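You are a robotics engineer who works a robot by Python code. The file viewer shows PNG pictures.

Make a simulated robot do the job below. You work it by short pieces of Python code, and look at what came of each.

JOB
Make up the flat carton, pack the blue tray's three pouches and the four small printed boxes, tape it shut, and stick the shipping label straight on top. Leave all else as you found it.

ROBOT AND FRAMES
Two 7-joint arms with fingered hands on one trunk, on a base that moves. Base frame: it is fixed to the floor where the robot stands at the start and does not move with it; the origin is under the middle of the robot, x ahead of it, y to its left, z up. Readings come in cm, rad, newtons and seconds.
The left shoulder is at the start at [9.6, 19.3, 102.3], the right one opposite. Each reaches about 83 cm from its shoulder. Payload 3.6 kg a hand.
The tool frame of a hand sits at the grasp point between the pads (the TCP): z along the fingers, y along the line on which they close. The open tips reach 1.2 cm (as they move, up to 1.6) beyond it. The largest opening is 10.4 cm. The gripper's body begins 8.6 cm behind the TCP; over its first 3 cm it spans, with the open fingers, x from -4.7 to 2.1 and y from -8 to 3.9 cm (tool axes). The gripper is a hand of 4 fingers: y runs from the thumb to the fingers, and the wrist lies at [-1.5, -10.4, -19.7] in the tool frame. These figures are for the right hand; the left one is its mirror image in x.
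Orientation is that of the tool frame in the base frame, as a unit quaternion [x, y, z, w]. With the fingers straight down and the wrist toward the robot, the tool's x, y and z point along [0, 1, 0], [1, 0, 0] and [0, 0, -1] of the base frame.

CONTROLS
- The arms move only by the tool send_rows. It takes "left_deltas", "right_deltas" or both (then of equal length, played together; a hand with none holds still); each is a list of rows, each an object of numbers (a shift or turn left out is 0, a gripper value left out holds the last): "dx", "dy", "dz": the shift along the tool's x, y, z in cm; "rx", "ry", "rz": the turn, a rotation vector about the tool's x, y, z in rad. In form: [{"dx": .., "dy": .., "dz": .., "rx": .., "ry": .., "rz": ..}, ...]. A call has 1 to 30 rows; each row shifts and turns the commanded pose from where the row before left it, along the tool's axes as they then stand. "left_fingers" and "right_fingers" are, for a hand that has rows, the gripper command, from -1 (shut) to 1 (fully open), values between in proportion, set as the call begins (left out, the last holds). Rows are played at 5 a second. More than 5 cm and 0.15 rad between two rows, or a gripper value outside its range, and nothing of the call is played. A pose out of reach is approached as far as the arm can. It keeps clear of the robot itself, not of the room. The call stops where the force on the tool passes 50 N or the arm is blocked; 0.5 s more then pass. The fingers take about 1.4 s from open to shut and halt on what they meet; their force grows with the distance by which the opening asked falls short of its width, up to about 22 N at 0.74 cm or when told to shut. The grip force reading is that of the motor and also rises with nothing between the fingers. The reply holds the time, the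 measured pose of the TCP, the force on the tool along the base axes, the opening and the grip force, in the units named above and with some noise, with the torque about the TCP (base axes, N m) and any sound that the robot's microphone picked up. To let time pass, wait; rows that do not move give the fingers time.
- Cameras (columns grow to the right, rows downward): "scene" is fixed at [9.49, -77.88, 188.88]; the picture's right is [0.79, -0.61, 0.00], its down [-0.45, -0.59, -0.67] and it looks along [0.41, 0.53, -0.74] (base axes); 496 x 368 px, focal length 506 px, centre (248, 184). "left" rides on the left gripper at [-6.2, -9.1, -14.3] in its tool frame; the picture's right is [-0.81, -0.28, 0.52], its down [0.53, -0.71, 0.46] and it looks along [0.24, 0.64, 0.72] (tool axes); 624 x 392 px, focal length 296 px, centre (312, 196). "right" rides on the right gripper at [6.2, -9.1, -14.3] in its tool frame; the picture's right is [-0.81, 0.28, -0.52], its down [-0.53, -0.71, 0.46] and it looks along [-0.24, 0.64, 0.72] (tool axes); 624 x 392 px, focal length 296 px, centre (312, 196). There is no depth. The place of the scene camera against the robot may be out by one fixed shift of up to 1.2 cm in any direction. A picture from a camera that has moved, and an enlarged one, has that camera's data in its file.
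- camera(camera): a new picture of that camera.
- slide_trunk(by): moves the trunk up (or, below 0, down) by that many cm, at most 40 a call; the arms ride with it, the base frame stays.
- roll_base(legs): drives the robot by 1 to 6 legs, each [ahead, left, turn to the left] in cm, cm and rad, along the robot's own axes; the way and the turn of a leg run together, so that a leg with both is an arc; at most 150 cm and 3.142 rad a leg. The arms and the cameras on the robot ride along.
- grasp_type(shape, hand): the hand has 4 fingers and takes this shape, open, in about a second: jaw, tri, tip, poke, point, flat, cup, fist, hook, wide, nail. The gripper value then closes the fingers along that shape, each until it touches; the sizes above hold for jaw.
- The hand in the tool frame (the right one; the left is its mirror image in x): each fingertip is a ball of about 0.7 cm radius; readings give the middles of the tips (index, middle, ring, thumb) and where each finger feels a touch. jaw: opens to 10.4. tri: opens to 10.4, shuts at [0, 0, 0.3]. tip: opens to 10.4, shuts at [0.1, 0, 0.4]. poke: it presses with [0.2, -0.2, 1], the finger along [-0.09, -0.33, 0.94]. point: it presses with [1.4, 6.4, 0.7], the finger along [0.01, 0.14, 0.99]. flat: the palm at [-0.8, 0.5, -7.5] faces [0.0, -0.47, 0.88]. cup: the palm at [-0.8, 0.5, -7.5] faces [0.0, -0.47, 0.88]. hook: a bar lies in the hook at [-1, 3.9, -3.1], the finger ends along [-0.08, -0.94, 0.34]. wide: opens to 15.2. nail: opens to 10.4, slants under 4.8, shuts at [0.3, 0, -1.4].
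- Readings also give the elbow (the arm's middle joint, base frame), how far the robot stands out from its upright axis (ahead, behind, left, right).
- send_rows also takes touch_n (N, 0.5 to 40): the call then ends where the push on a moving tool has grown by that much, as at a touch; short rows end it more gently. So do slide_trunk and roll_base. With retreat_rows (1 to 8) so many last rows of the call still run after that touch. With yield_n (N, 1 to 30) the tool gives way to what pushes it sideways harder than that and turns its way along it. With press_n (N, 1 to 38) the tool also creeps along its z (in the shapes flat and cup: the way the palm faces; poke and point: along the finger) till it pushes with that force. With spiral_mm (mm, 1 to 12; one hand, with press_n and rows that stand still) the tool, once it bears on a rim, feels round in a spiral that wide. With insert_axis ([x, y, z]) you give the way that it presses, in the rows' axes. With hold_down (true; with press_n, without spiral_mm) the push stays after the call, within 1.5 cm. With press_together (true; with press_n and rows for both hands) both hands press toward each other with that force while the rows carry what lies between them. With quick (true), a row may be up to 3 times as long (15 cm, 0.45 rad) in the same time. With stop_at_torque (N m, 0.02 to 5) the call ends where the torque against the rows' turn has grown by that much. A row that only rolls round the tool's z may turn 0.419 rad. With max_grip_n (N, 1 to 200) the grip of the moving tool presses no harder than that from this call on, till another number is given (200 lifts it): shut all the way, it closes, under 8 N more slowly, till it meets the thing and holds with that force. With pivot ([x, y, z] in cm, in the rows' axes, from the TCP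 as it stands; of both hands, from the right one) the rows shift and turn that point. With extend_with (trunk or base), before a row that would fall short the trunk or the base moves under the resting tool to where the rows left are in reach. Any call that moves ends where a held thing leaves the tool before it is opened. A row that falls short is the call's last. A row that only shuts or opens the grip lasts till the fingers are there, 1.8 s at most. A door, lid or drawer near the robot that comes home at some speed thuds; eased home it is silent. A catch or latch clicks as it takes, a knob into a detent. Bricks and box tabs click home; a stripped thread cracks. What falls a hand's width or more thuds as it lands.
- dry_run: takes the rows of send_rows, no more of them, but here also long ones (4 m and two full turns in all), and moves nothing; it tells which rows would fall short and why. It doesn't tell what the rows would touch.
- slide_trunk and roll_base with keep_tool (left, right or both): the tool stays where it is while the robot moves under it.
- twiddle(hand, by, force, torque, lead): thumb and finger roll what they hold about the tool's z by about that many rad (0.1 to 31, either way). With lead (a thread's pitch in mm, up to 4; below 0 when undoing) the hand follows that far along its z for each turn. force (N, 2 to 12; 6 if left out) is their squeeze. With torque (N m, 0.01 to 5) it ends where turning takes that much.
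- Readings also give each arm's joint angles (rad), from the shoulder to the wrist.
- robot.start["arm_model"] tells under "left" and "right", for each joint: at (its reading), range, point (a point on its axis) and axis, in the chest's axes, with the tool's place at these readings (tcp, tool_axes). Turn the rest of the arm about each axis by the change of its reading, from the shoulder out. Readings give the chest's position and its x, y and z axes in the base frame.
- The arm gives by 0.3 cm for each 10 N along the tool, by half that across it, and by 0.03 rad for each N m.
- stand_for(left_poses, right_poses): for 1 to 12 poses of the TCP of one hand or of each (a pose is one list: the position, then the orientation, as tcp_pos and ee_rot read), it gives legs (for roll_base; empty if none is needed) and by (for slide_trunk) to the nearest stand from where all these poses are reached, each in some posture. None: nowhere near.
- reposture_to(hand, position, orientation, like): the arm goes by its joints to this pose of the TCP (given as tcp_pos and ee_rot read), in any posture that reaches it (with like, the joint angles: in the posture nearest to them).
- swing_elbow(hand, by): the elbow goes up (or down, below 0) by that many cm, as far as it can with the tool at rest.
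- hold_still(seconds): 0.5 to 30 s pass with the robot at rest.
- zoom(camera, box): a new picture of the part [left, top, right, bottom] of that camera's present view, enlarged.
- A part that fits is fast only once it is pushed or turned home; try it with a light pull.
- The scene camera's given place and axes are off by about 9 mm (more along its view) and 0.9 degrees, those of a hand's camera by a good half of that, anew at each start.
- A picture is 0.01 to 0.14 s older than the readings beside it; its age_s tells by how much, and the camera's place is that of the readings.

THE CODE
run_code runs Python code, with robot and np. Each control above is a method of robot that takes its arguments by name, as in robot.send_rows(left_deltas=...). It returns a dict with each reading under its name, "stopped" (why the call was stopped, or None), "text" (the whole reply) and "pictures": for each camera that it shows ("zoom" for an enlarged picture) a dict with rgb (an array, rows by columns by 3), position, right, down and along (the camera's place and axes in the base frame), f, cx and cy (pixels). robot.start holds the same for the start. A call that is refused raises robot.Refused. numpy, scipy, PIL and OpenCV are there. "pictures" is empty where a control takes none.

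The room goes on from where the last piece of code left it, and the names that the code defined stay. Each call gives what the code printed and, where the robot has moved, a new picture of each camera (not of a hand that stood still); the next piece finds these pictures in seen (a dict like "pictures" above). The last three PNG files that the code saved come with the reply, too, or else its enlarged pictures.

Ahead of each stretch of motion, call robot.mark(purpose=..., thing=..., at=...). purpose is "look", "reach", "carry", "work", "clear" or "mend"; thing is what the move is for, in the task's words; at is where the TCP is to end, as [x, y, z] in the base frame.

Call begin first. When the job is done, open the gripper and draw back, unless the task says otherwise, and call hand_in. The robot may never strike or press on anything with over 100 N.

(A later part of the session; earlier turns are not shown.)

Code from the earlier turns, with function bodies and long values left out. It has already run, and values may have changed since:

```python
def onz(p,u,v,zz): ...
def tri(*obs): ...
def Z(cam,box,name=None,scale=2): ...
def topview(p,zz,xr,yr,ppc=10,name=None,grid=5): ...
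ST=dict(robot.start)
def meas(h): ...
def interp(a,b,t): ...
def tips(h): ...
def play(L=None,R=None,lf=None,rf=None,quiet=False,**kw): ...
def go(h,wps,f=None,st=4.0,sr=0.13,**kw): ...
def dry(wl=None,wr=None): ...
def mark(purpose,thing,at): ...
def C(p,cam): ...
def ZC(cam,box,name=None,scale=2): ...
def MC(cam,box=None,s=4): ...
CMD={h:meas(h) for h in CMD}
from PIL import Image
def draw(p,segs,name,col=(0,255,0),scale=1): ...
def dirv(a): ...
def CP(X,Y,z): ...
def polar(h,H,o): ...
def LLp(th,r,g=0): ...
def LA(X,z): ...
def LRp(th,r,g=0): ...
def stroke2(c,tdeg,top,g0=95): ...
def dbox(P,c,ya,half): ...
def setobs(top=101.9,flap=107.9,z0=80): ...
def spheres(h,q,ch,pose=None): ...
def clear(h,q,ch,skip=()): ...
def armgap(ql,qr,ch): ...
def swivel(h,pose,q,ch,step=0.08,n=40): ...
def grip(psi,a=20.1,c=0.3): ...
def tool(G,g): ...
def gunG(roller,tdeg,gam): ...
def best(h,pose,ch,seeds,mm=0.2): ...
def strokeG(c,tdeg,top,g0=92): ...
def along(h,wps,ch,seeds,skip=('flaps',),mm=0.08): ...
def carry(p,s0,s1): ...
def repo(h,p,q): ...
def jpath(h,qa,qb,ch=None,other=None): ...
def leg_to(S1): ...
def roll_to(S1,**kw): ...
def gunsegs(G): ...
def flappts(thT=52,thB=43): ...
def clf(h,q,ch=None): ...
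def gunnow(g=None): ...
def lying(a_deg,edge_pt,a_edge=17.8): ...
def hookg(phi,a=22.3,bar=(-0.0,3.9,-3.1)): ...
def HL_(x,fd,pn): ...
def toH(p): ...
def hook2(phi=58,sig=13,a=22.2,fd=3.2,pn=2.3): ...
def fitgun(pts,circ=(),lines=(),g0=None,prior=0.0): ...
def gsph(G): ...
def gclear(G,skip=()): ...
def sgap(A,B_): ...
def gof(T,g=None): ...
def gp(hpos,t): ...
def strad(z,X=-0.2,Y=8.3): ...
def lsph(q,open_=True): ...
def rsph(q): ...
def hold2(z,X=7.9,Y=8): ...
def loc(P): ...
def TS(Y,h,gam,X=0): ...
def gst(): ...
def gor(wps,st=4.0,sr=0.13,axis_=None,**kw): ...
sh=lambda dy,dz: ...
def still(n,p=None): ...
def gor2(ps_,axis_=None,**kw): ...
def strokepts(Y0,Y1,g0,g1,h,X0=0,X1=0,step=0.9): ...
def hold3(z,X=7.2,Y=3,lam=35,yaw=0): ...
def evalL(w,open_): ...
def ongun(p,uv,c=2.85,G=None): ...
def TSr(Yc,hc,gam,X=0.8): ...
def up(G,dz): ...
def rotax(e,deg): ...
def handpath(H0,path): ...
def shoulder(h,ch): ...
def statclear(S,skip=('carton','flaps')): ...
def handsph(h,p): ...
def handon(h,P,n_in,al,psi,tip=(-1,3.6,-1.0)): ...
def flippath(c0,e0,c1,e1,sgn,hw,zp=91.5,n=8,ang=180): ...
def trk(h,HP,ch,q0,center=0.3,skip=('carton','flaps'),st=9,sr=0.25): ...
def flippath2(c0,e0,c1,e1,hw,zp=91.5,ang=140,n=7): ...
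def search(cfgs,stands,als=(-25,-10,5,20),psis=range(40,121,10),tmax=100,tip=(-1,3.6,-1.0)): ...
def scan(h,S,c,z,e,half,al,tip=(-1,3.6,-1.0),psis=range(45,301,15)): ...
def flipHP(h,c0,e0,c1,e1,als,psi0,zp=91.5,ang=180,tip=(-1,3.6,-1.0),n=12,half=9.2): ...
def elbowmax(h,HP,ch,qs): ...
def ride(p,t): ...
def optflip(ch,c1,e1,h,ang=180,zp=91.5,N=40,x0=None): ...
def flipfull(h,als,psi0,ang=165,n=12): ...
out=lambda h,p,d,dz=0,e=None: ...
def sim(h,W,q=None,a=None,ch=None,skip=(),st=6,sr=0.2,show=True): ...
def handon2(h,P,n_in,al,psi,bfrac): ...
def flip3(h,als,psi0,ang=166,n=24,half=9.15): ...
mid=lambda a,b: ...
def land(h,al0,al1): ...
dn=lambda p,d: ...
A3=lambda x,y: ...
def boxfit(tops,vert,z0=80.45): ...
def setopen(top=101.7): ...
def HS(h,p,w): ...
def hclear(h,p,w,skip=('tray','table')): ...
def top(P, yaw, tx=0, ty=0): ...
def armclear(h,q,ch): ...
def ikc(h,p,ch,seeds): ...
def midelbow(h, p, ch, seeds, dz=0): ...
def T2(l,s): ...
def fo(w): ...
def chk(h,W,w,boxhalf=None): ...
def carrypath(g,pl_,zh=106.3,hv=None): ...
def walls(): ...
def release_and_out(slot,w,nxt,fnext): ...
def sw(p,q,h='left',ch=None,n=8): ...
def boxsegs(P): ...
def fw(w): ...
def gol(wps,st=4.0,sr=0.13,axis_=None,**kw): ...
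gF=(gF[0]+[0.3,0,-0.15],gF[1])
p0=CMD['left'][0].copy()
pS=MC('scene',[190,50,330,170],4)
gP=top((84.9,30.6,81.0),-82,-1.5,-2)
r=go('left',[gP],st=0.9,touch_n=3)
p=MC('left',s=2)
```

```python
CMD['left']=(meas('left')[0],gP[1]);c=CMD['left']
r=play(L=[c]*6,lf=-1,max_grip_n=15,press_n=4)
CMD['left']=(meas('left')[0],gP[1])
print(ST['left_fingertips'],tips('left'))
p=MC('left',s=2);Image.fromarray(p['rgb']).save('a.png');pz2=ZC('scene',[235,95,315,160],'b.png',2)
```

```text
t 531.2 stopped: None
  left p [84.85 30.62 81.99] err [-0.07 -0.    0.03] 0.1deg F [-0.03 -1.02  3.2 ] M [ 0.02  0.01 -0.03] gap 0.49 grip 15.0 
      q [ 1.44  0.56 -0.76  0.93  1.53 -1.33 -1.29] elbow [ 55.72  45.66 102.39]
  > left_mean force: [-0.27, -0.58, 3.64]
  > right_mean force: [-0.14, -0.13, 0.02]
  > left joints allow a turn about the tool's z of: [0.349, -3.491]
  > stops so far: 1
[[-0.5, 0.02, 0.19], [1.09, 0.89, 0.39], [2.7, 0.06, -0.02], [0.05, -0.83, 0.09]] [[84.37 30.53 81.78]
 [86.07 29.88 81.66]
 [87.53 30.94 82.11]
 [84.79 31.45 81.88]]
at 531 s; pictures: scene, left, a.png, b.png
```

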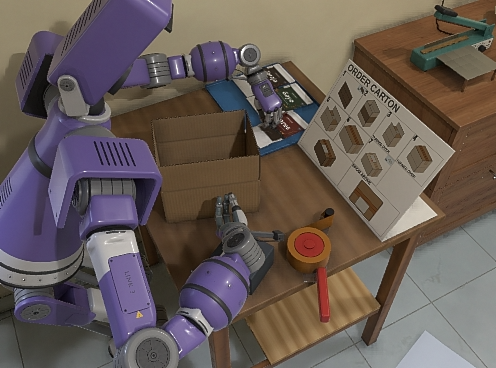

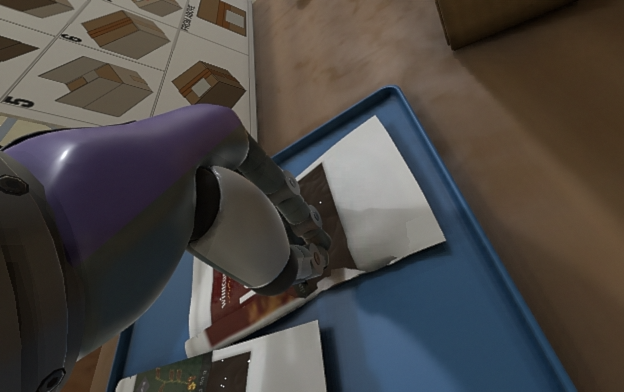

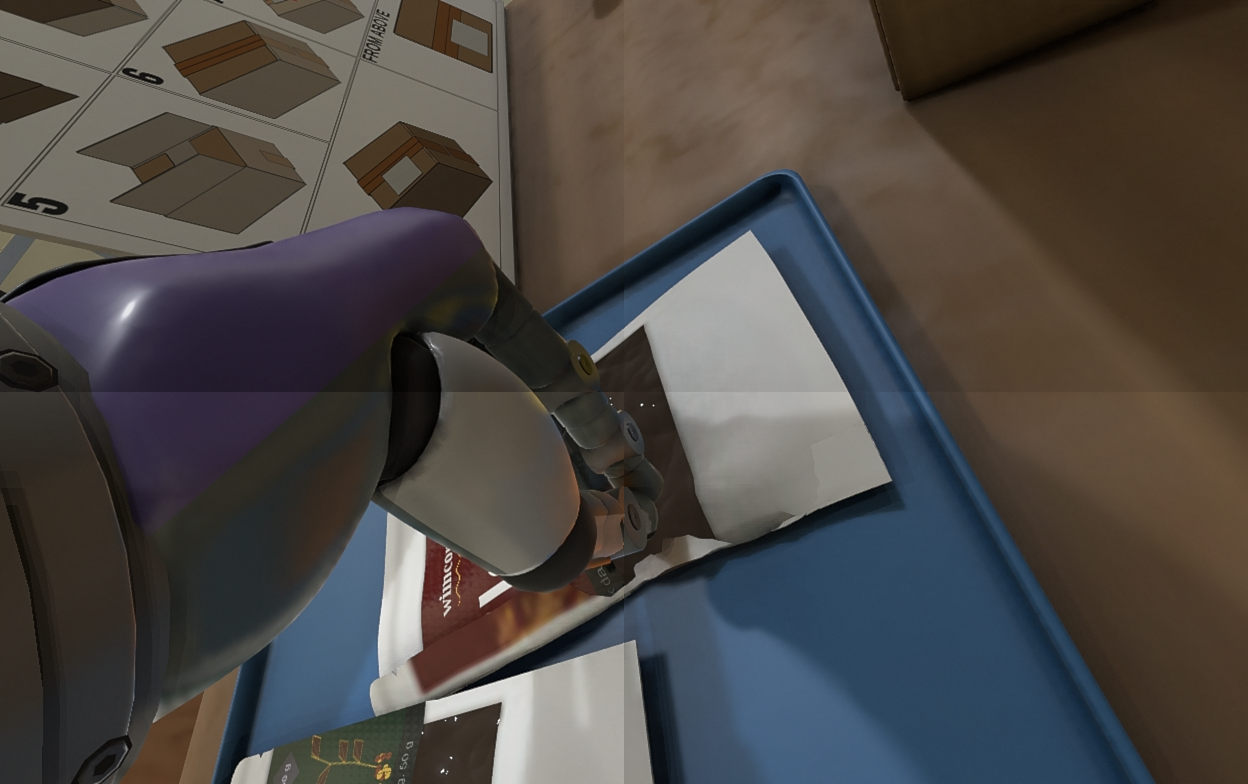

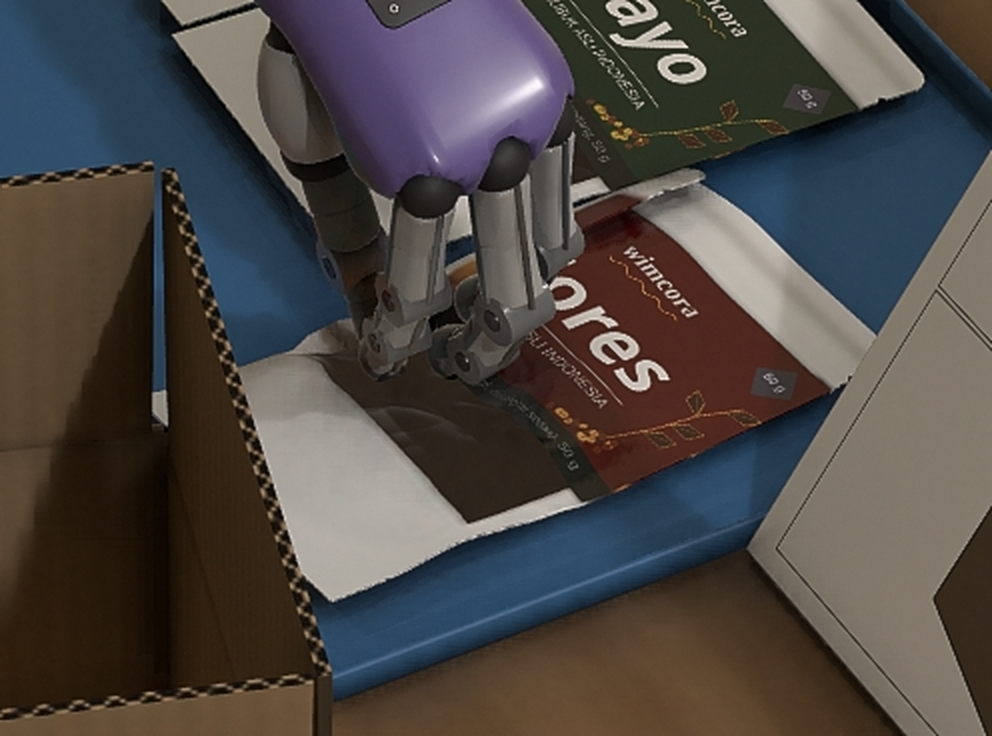

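```python
p0=CMD['left'][0].copy()
mark('carry','Flores pouch',CP(2,2,86.5))
r=play(L=[(p0+[0,-0.1*k,z],gP[1]) for k,z in enumerate([0.4,1.0,1.8,2.6,3.4,4.2])])
print(ST['left_fingertips'],tips('left'))
p=MC('left',s=2);Image.fromarray(p['rgb']).save('a.png');pz2=ZC('scene',[235,95,315,160],'b.png',2);pr=ZC('right',[20,110,200,250],'c.png',2)
```

```text
t 533.0 stopped: None
  left p [84.8  30.33 85.91] err [-0.05  0.21 -0.28] 0.1deg F [-0.76 -0.33 -0.6 ] M [-0.07  0.05 -0.04] gap 0.0 grip 14.6 
      q [ 1.48  0.59 -0.74  1.02  1.53 -1.39 -1.2 ] elbow [ 56.08  46.88 103.66]
  > left joints allow a turn about the tool's z of: [0.524, -3.491]
  > stops so far: 1
[[-0.73, -0.56, 0.1], [1.13, 0.74, 0.51], [2.73, -0.04, 0.0], [0.3, -0.27, 0.01]] [[84.   30.78 85.77]
 [86.04 29.74 85.46]
 [87.5  30.75 86.  ]
 [85.06 30.64 85.9 ]]
at 537 s; pictures: scene, left, a.png, b.png, c.png
```

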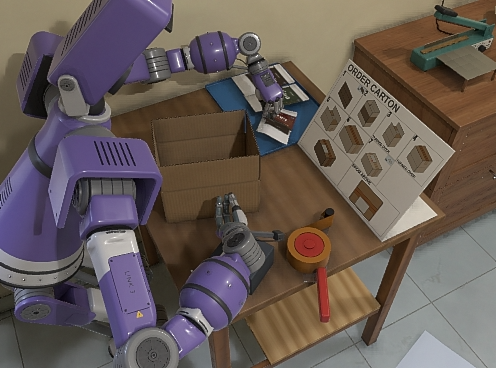

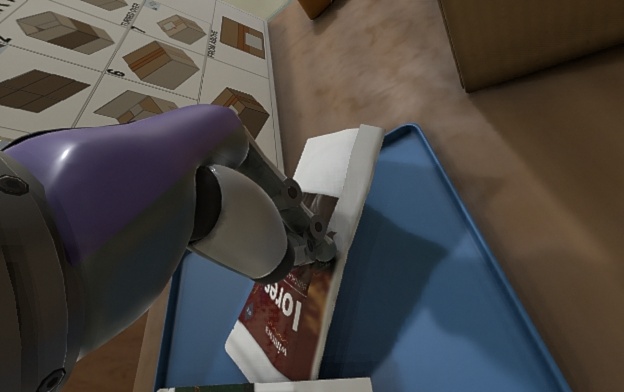

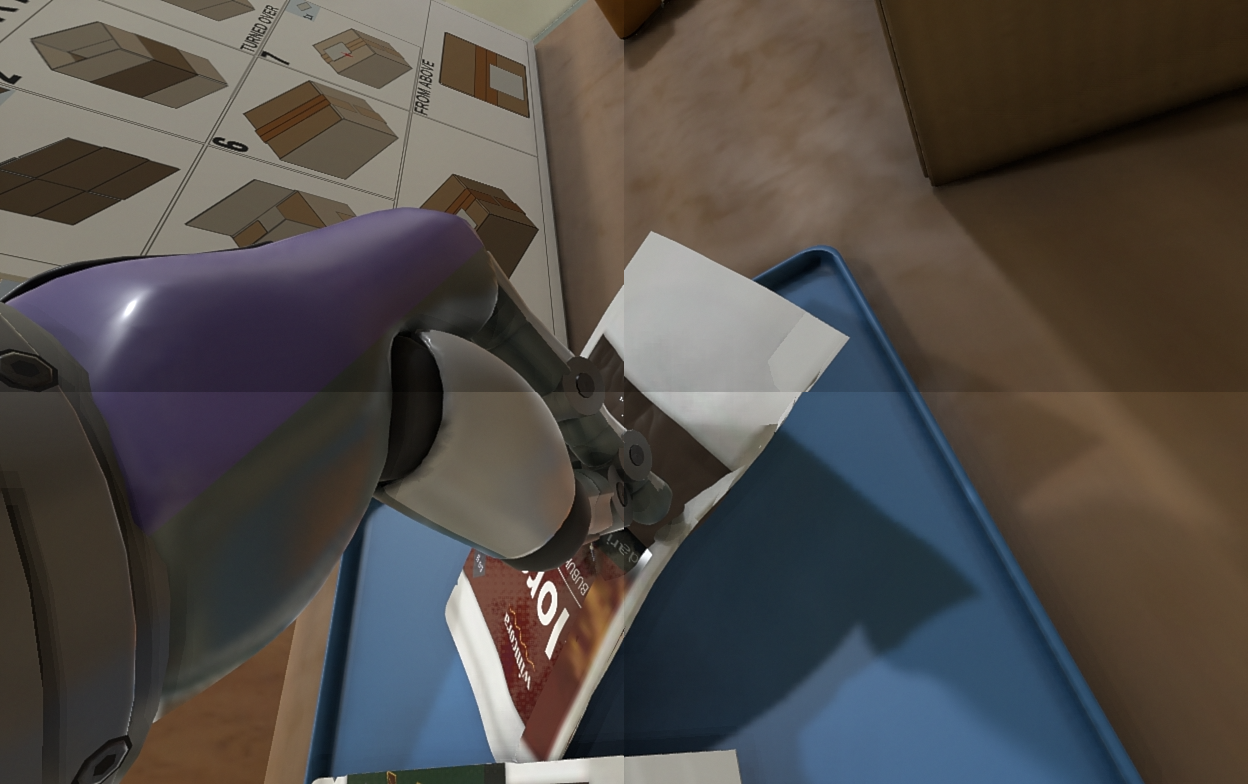

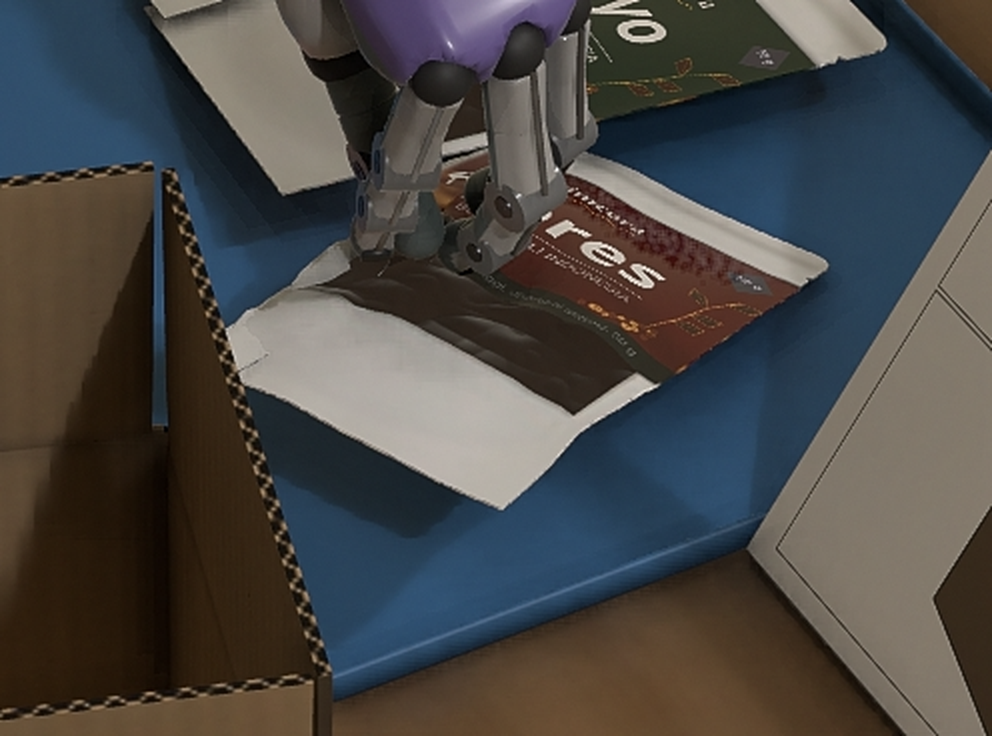

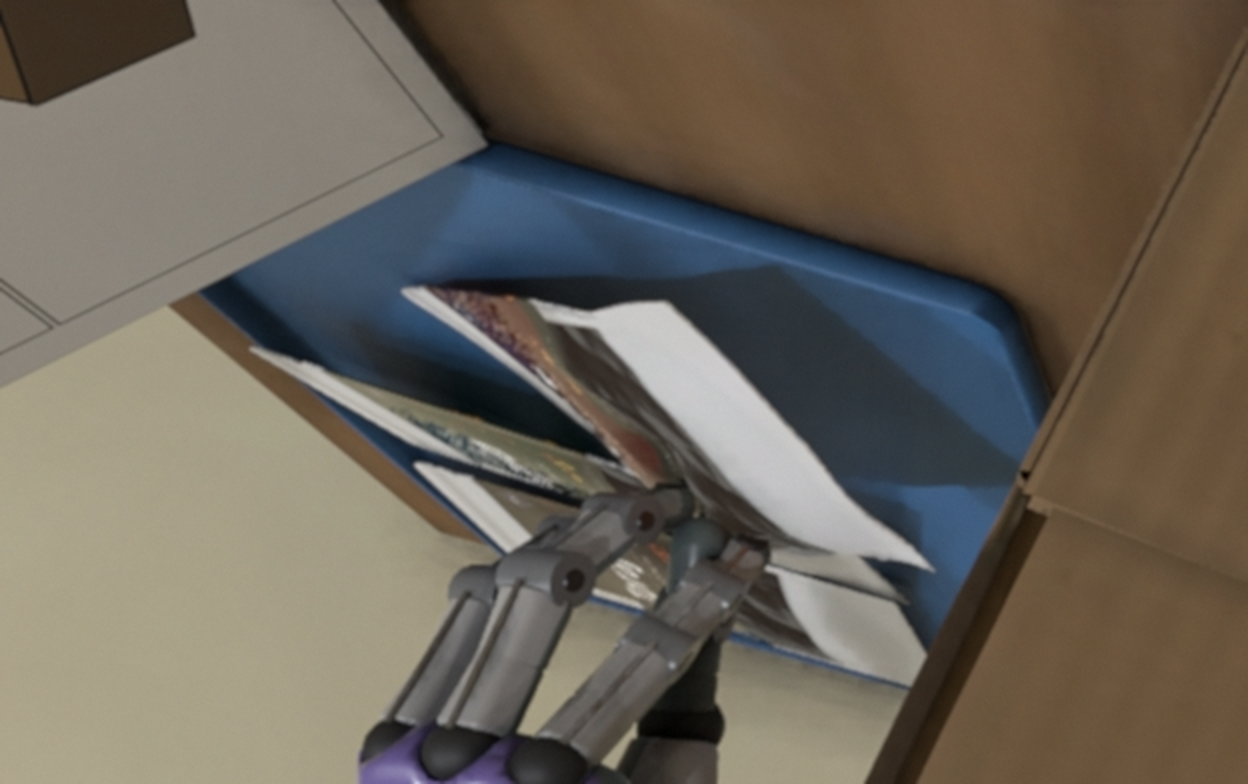

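```python
a=Z('left',[270,215,374,290],'a.png');b=Z('right',[90,165,150,215],'b.png')
p=C(robot.camera(camera='left')['pictures']['left'],'left');Image.fromarray(p['rgb']).resize((1248,784),Image.LANCZOS).save('c.png')
```

```text
at 542 s; pictures: a.png, b.png, c.png
```

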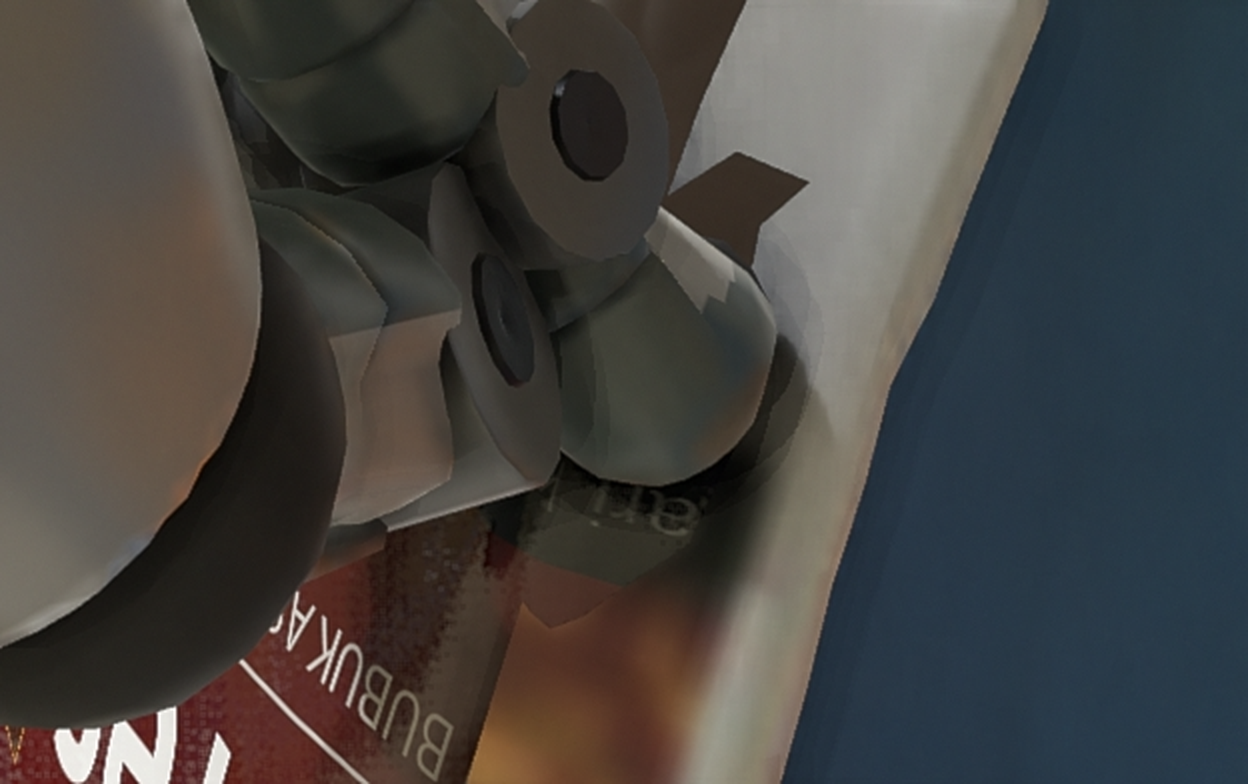

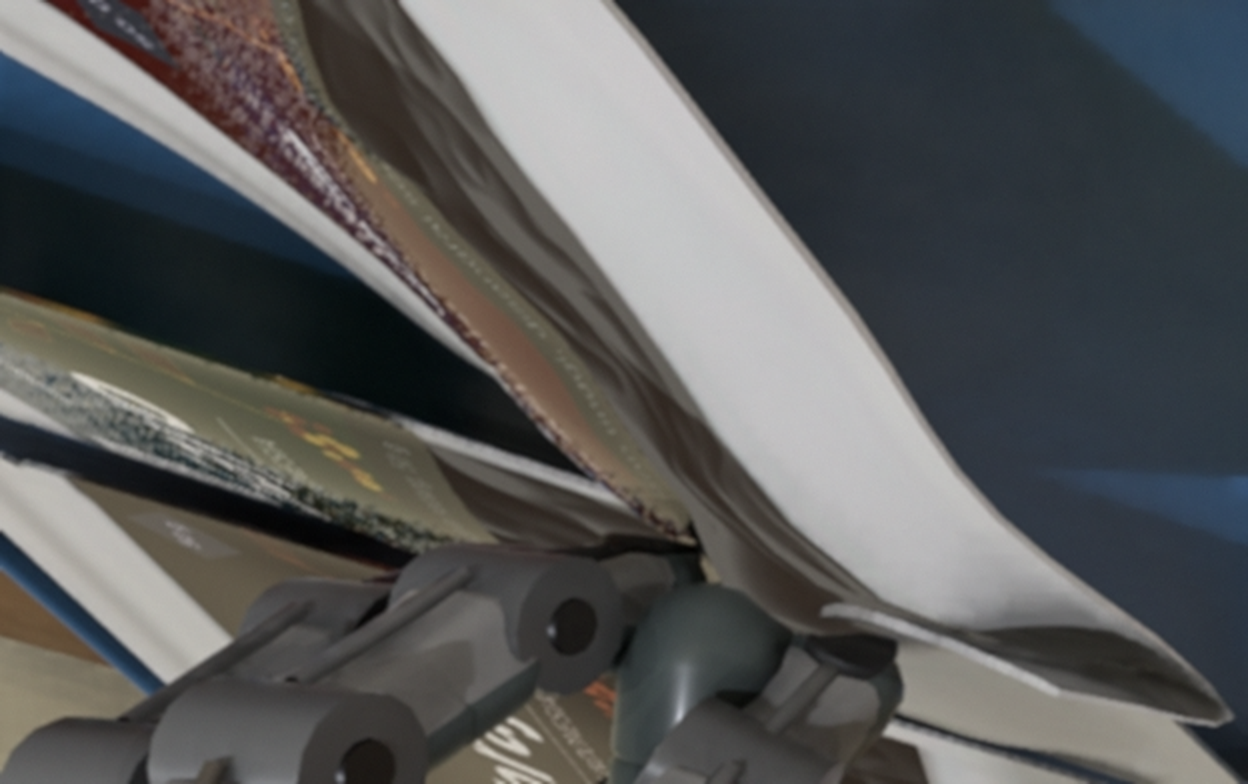

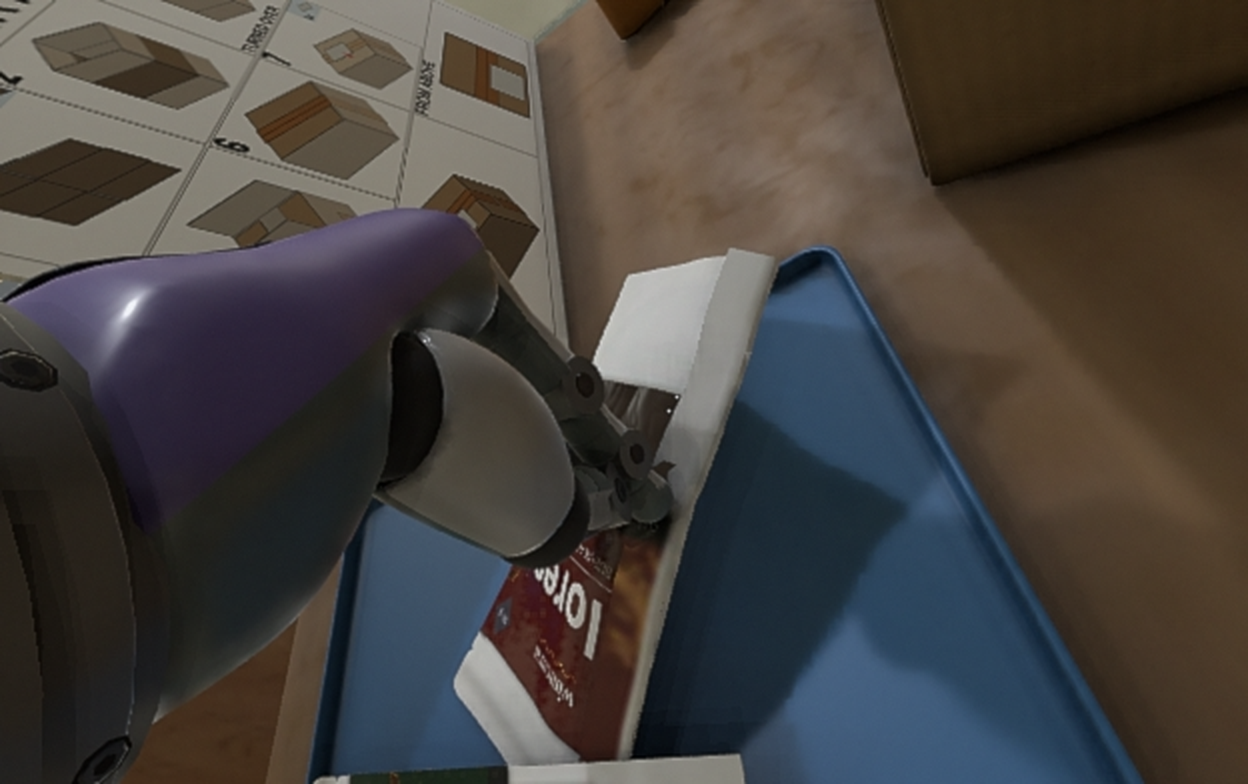

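```python
p0=CMD['left'][0].copy()
r=go('left',[(p0+[-0.8,-1.6,2.5],gP[1]),(p0+[-1.2,-2.2,7.5],gP[1])],st=1.0)
print(ST['left_fingertips'])
p=C(robot.camera(camera='left')['pictures']['left'],'left');pr=ZC('right',[0,110,220,290],'c.png',2);pz2=ZC('scene',[225,75,325,160],'b.png',2)
Image.fromarray(p['rgb']).resize((1248,784),Image.LANCZOS).save('a.png')
```

```text
t 544.2 stopped: stopped in row 7 (left hand): the held thing left the tool; the commanded pose is now the measured one
  left p [83.87 28.58 89.82] err [ 0.22  0.66 -3.87] 0.2deg F [0.69 0.73 0.6 ] M [-0.01 -0.03  0.02] gap 0.0 grip 15.0 
      q [ 1.5   0.62 -0.73  1.17  1.52 -1.43 -1.06] elbow [ 55.6   47.08 104.7 ]
  > left joints allow a turn about the tool's z of: [0.698, -2.443]
  > stops so far: 1
  > stopped in row 7 (left hand): the held thing left the tool; the commanded pose is now the measured one
[[-0.61, -0.54, -0.08], [1.07, 0.21, 0.31], [2.67, 0.27, 0.02], [0.28, 0.26, -0.18]]
at 544 s; pictures: scene, left, c.png, b.png, a.png
```

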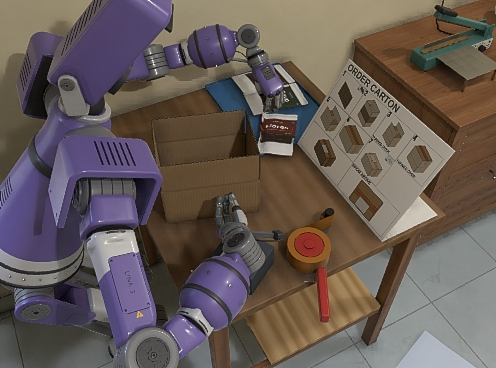

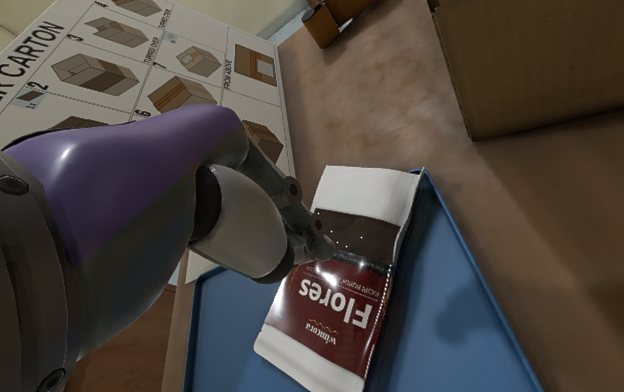

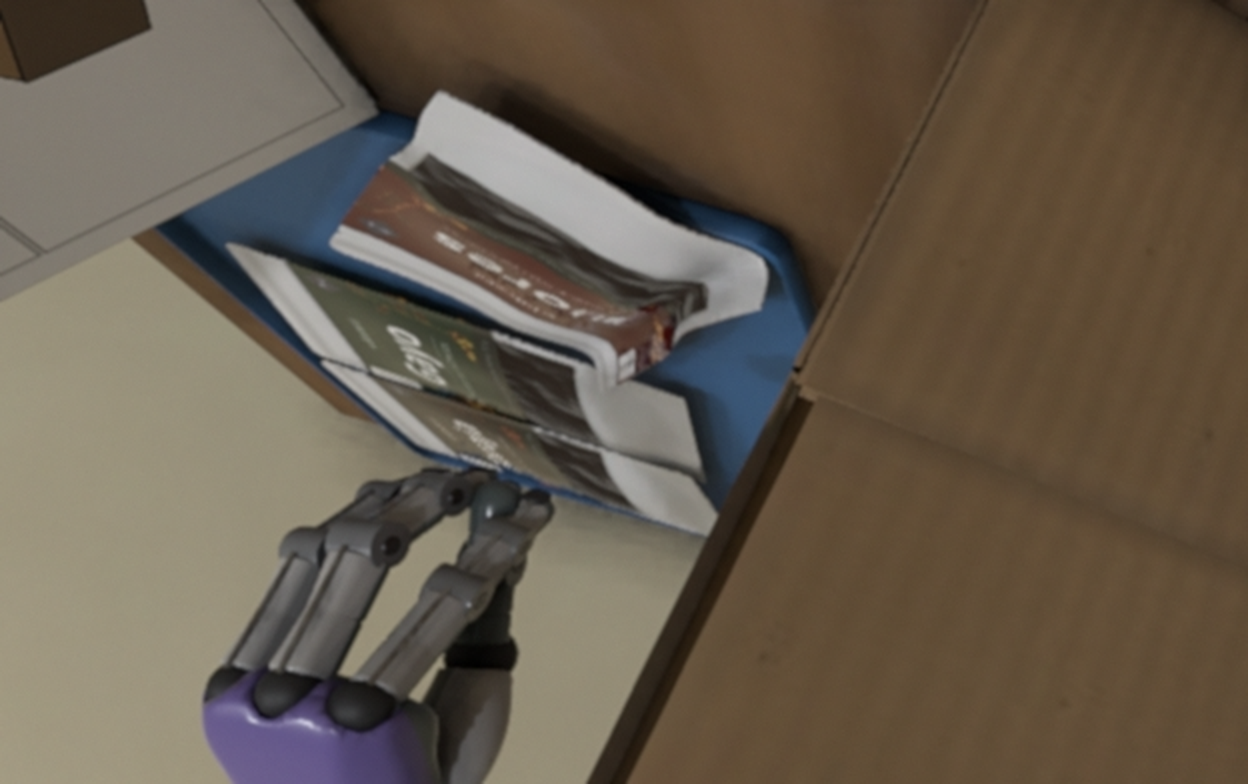

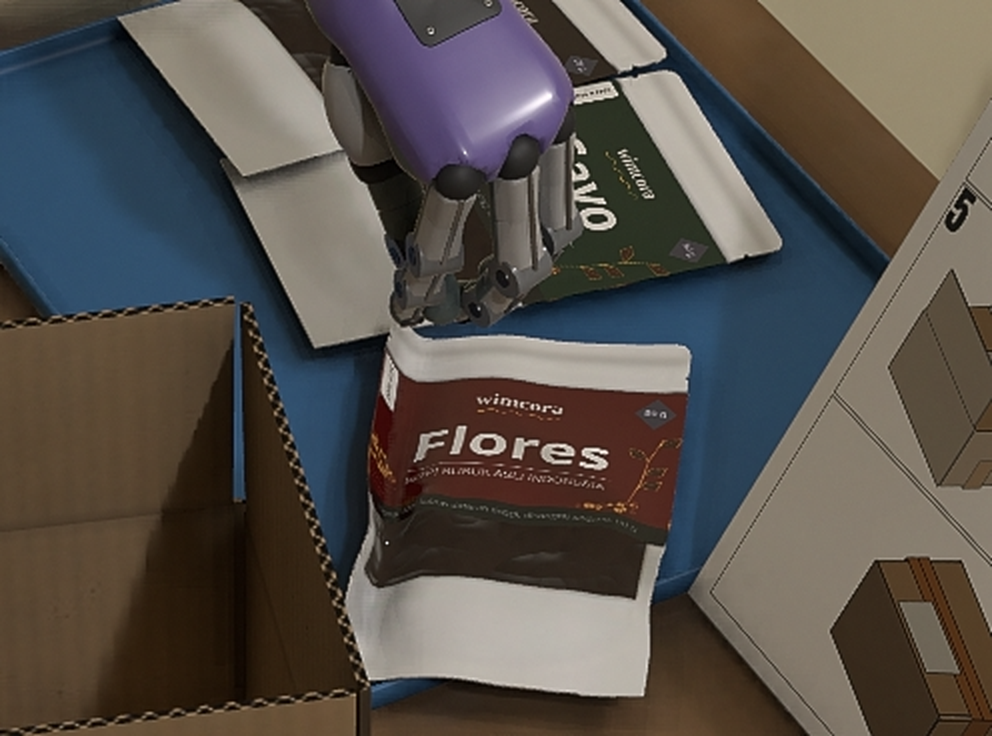

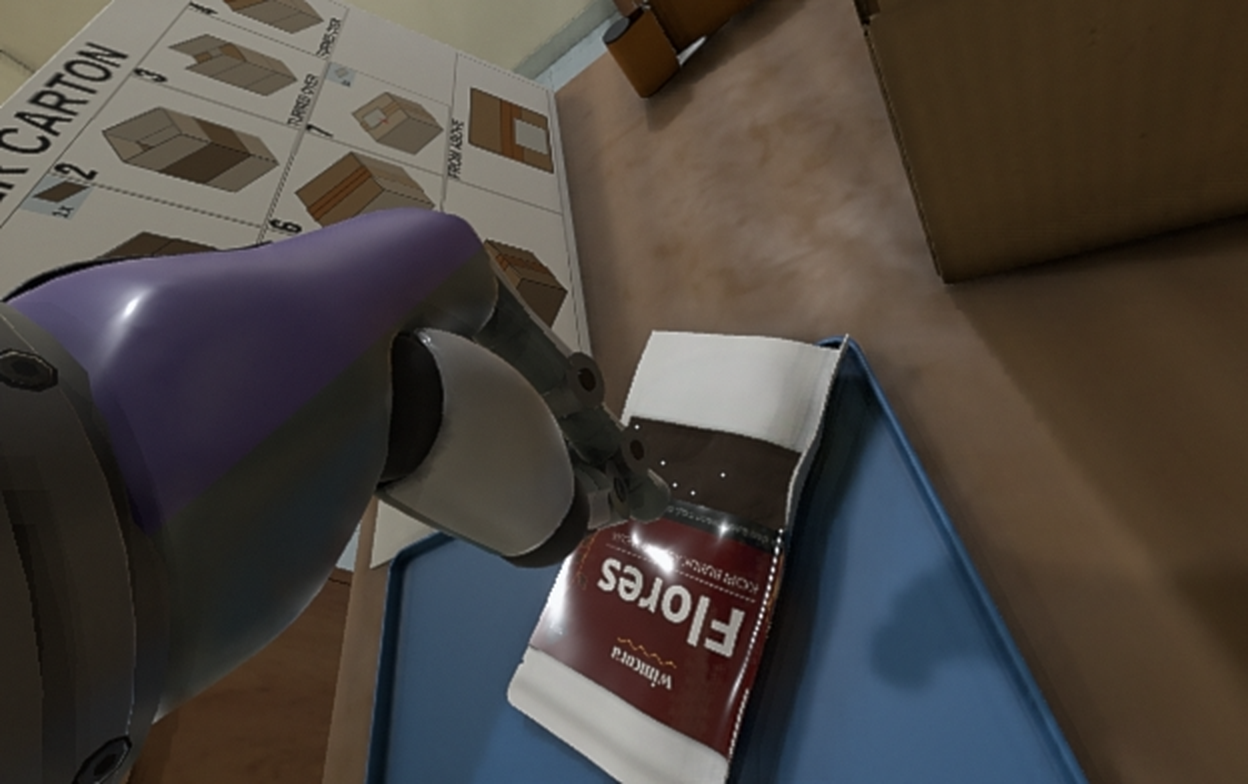

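```python
CMD['left']=meas('left')
pl_=MC('left',s=2);pr=ZC('right',[20,110,180,220],'c.png',2);ps=ZC('scene',[245,105,315,162],'b.png',2)
Image.fromarray(pl_['rgb']).save('a.png')
print(ps['rgb'].shape,pr['rgb'].shape)
```

```text
(736, 992, 3) (784, 1248, 3)
at 544 s; pictures: c.png, b.png, a.png
```

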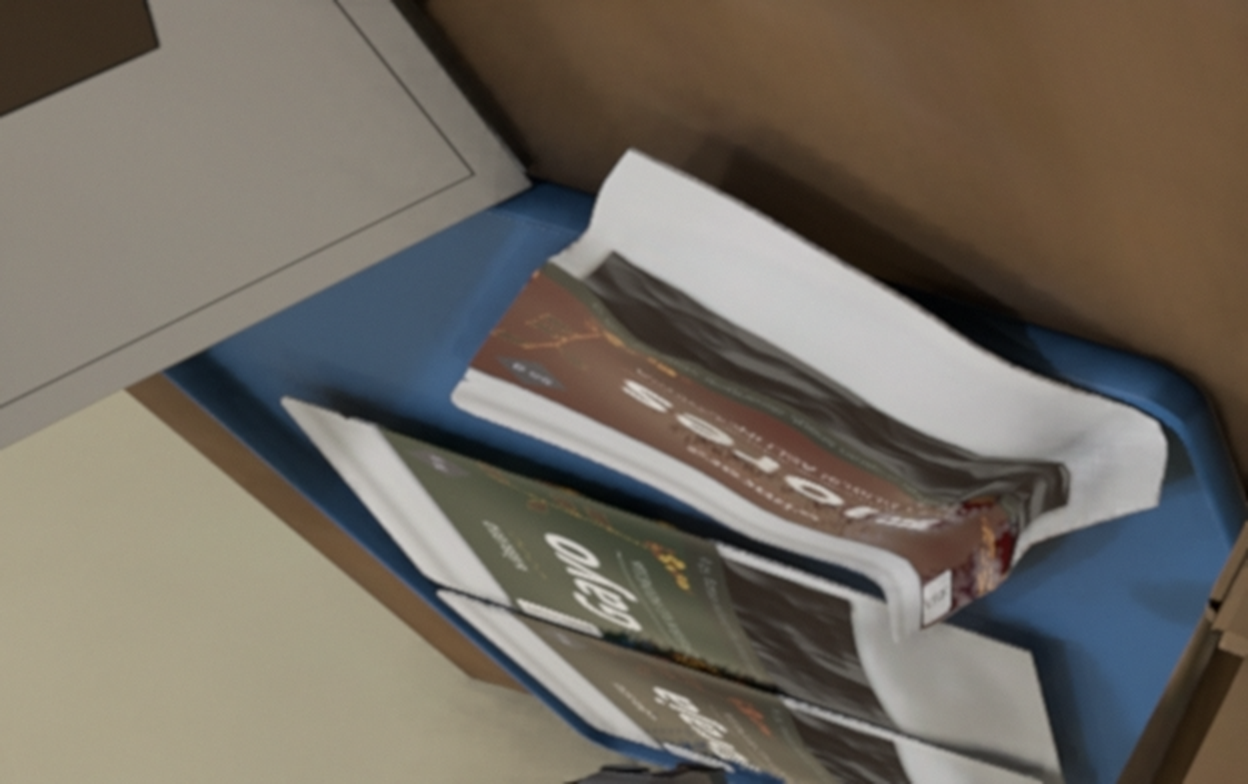

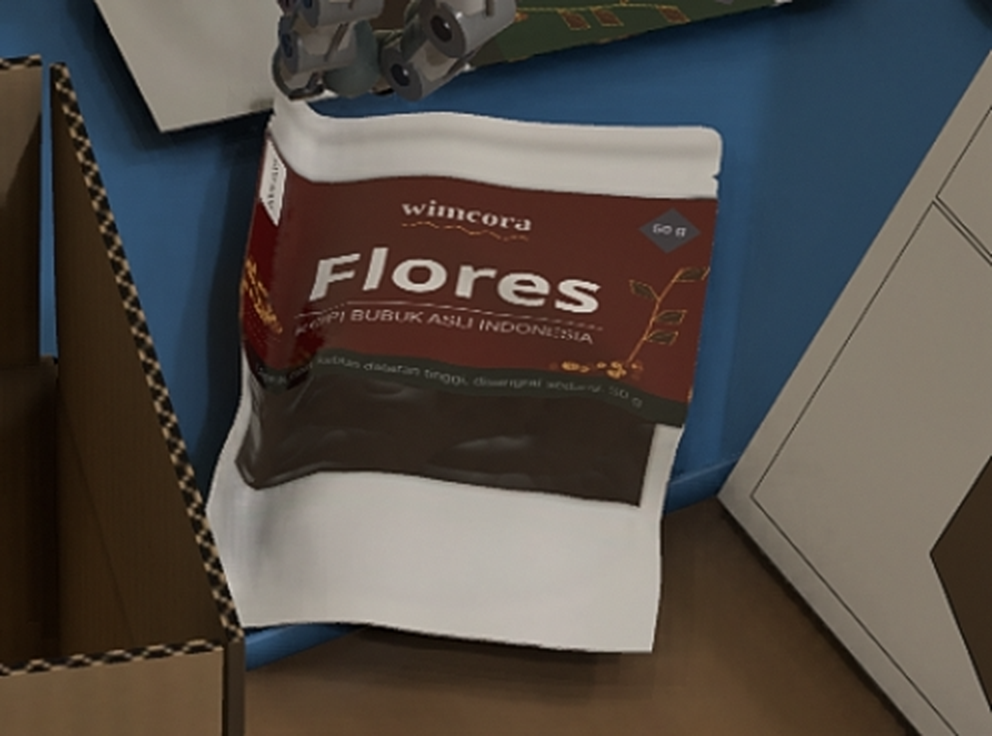

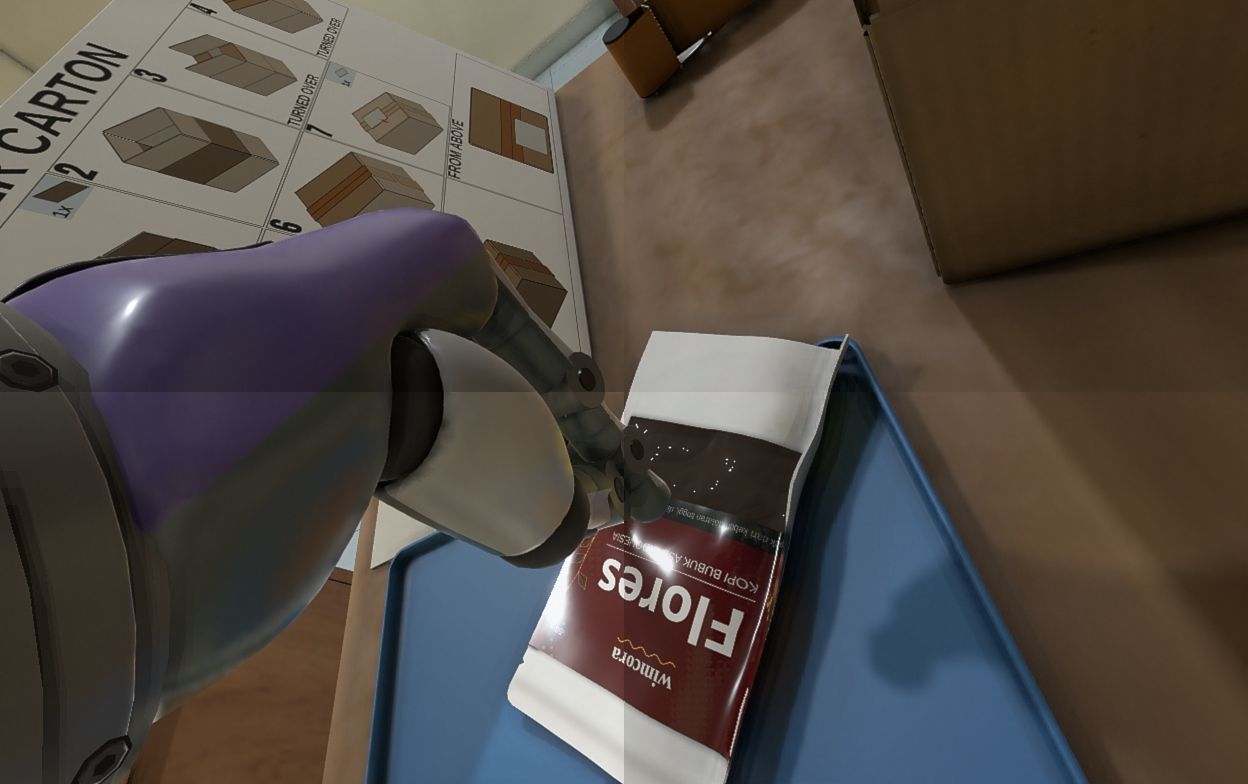

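```python
print('BR',tri((pl_,652,331),(pr,631,150),(ps,652,651)))
print('BL',tri((pl_,848,335),(pr,1158,506)))
print('TR',tri((pl_,508,698),(pr,452,402),(ps,720,130)))
print('TL',tri((pr,896,643),(ps,275,97)))
print('winBL',tri((pl_,802,454),(pr,1068,500),(ps,237,461)))
print('greenL',tri((pl_,783,533),(ps,243,385)))
print('redtopL',tri((pl_,728,758),(pr,921,629),(ps,270,131)))
print('greenR',tri((pr,550,262),(ps,684,428)))
print('winBR',tri((pl_,632,417),(pr,613,251),(ps,640,505)))
print('F',tri((pl_,732,655),(ps,312,300)),'s',tri((pl_,600,575),(ps,598,303),(pr,625,385)))
pS=MC('scene',[190,50,330,170],4);topview(pS,81.3,(72,110),(12,63),ppc=20,name='b.png')
```

```text
BR (array([84.78, 15.06, 81.96]), [0.12, 0.14, 0.03])
BL (array([76.17, 21.91, 82.91]), [0.13, 0.13])
TR (array([96.28, 30.46, 81.51]), [0.27, 0.24, 0.04])
TL (array([86.52, 35.64, 82.74]), [0.18, 0.18])
winBL (array([79.66, 25.43, 81.79]), [0.05, 0.07, 0.11])
greenL (array([81.4 , 28.08, 81.37]), [0.19, 0.19])
redtopL (array([85.75, 34.88, 82.41]), [0.21, 0.18, 0.06])
greenR (array([89.65, 21.39, 81.64]), [0.04, 0.04])
winBR (array([87.16, 19.51, 81.79]), [0.23, 0.21, 0.03])
F (array([85.26, 31.38, 79.96]), [0.22, 0.22]) s (array([90.39, 26.62, 81.41]), [0.13, 0.13, 0.22])
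at 544 s; pictures: b.png
```

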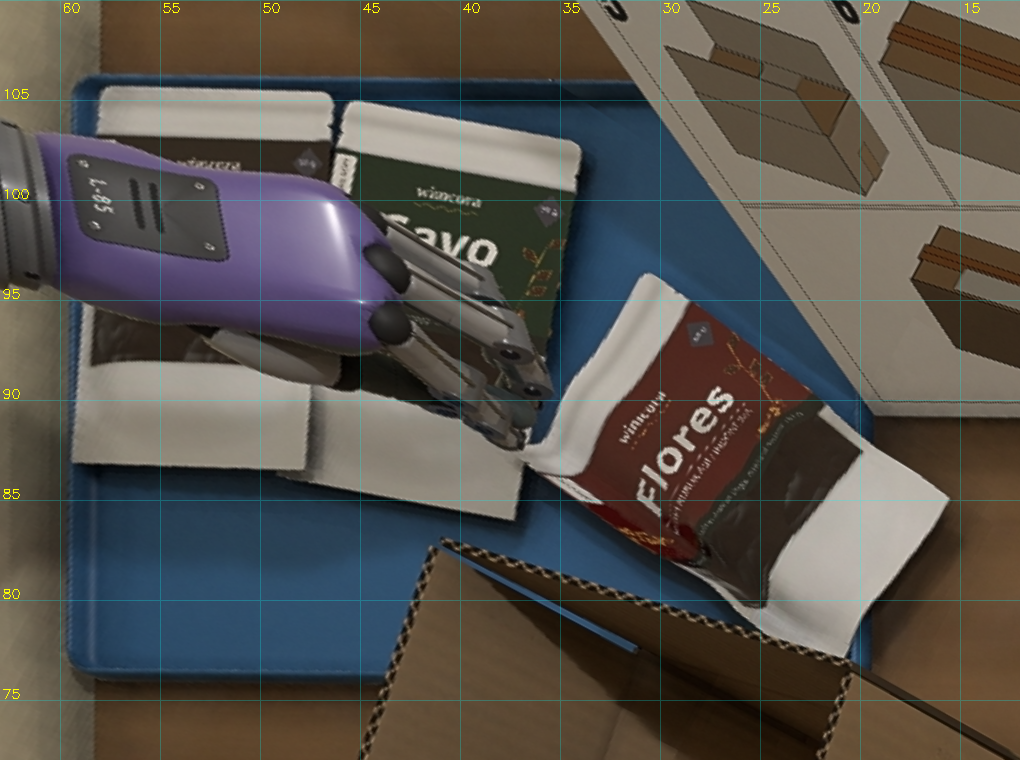

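```python
cF=np.array([86.05,25.7,0])+0.9*dirv(53)
gQ=top(cF+[0,0,80.9],-37,0,2)
W=[(gQ[0]+[-0.5,0.3,6],interp(CMD['left'],gQ,0.7)[1]),(gQ[0]+[0,0,3.4],gQ[1])]
chk('left',W+[gQ],12.2);d=dry(W+[gQ])
mark('mend','Flores pouch',gQ[0])
r=go('left',W,f=fw(12.3),st=2,sr=0.11)
print(ST['left_fingertips'],tips('left'))
p=MC('left',s=2);T=tips('left');draw(p,[(t,np.array([t[0],t[1],80.45])) for t in T],'a.png');pr=ZC('right',[20,110,180,220],'c.png',2);ps=ZC('scene',[245,105,315,162],'b.png',2)
```

```text
[86. 27. 87.] m 0.85 arm (5.6, 'wall') hand (-0.1, 'card', 1) load 99.0 [56.0, 51.0, 112.0]
   [87. 26. 84.] m 1.03 arm (5.9, 'wall') hand (-0.2, 'card', 1) load 99.0 [56.0, 50.0, 110.0]
   [87. 26. 81.] m 1.03 arm (6.9, 'wall') hand (0.2, 'card', 1) load 99.0 [56.0, 49.0, 108.0]
every row is in reach
left fingertips at the last pose, as now bent (base frame): [[89.1, 11.5, 81.0], [90.8, 12.2, 80.6], [92.0, 13.2, 80.9], [90.1, 11.6, 81.1]]
t 546.6 stopped: None
  left p [86.65 26.35 84.35] err [ 0.06 -0.07  0.05] 0.4deg F [ 0.18  0.74 -0.8 ] M [ 0.02 -0.03  0.02] gap 12.27 grip 0.1 
      q [ 1.35  0.6  -0.77  1.35  1.03 -1.1  -0.12] elbow [ 53.56  46.88 100.8 ]
  > left joints allow a turn about the tool's z of: [0.873, -2.269]
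  > stops so far: 1
[[-0.67, 6.89, -0.13], [1.1, 6.79, -0.19], [2.81, 6.84, -0.41], [-0.03, -6.91, -0.44]] [[91.73 21.65 84.52]
 [92.72 23.12 84.53]
 [93.8  24.46 84.7 ]
 [81.14 30.52 84.77]]
at 547 s; pictures: scene, left, a.png, c.png, b.png
```

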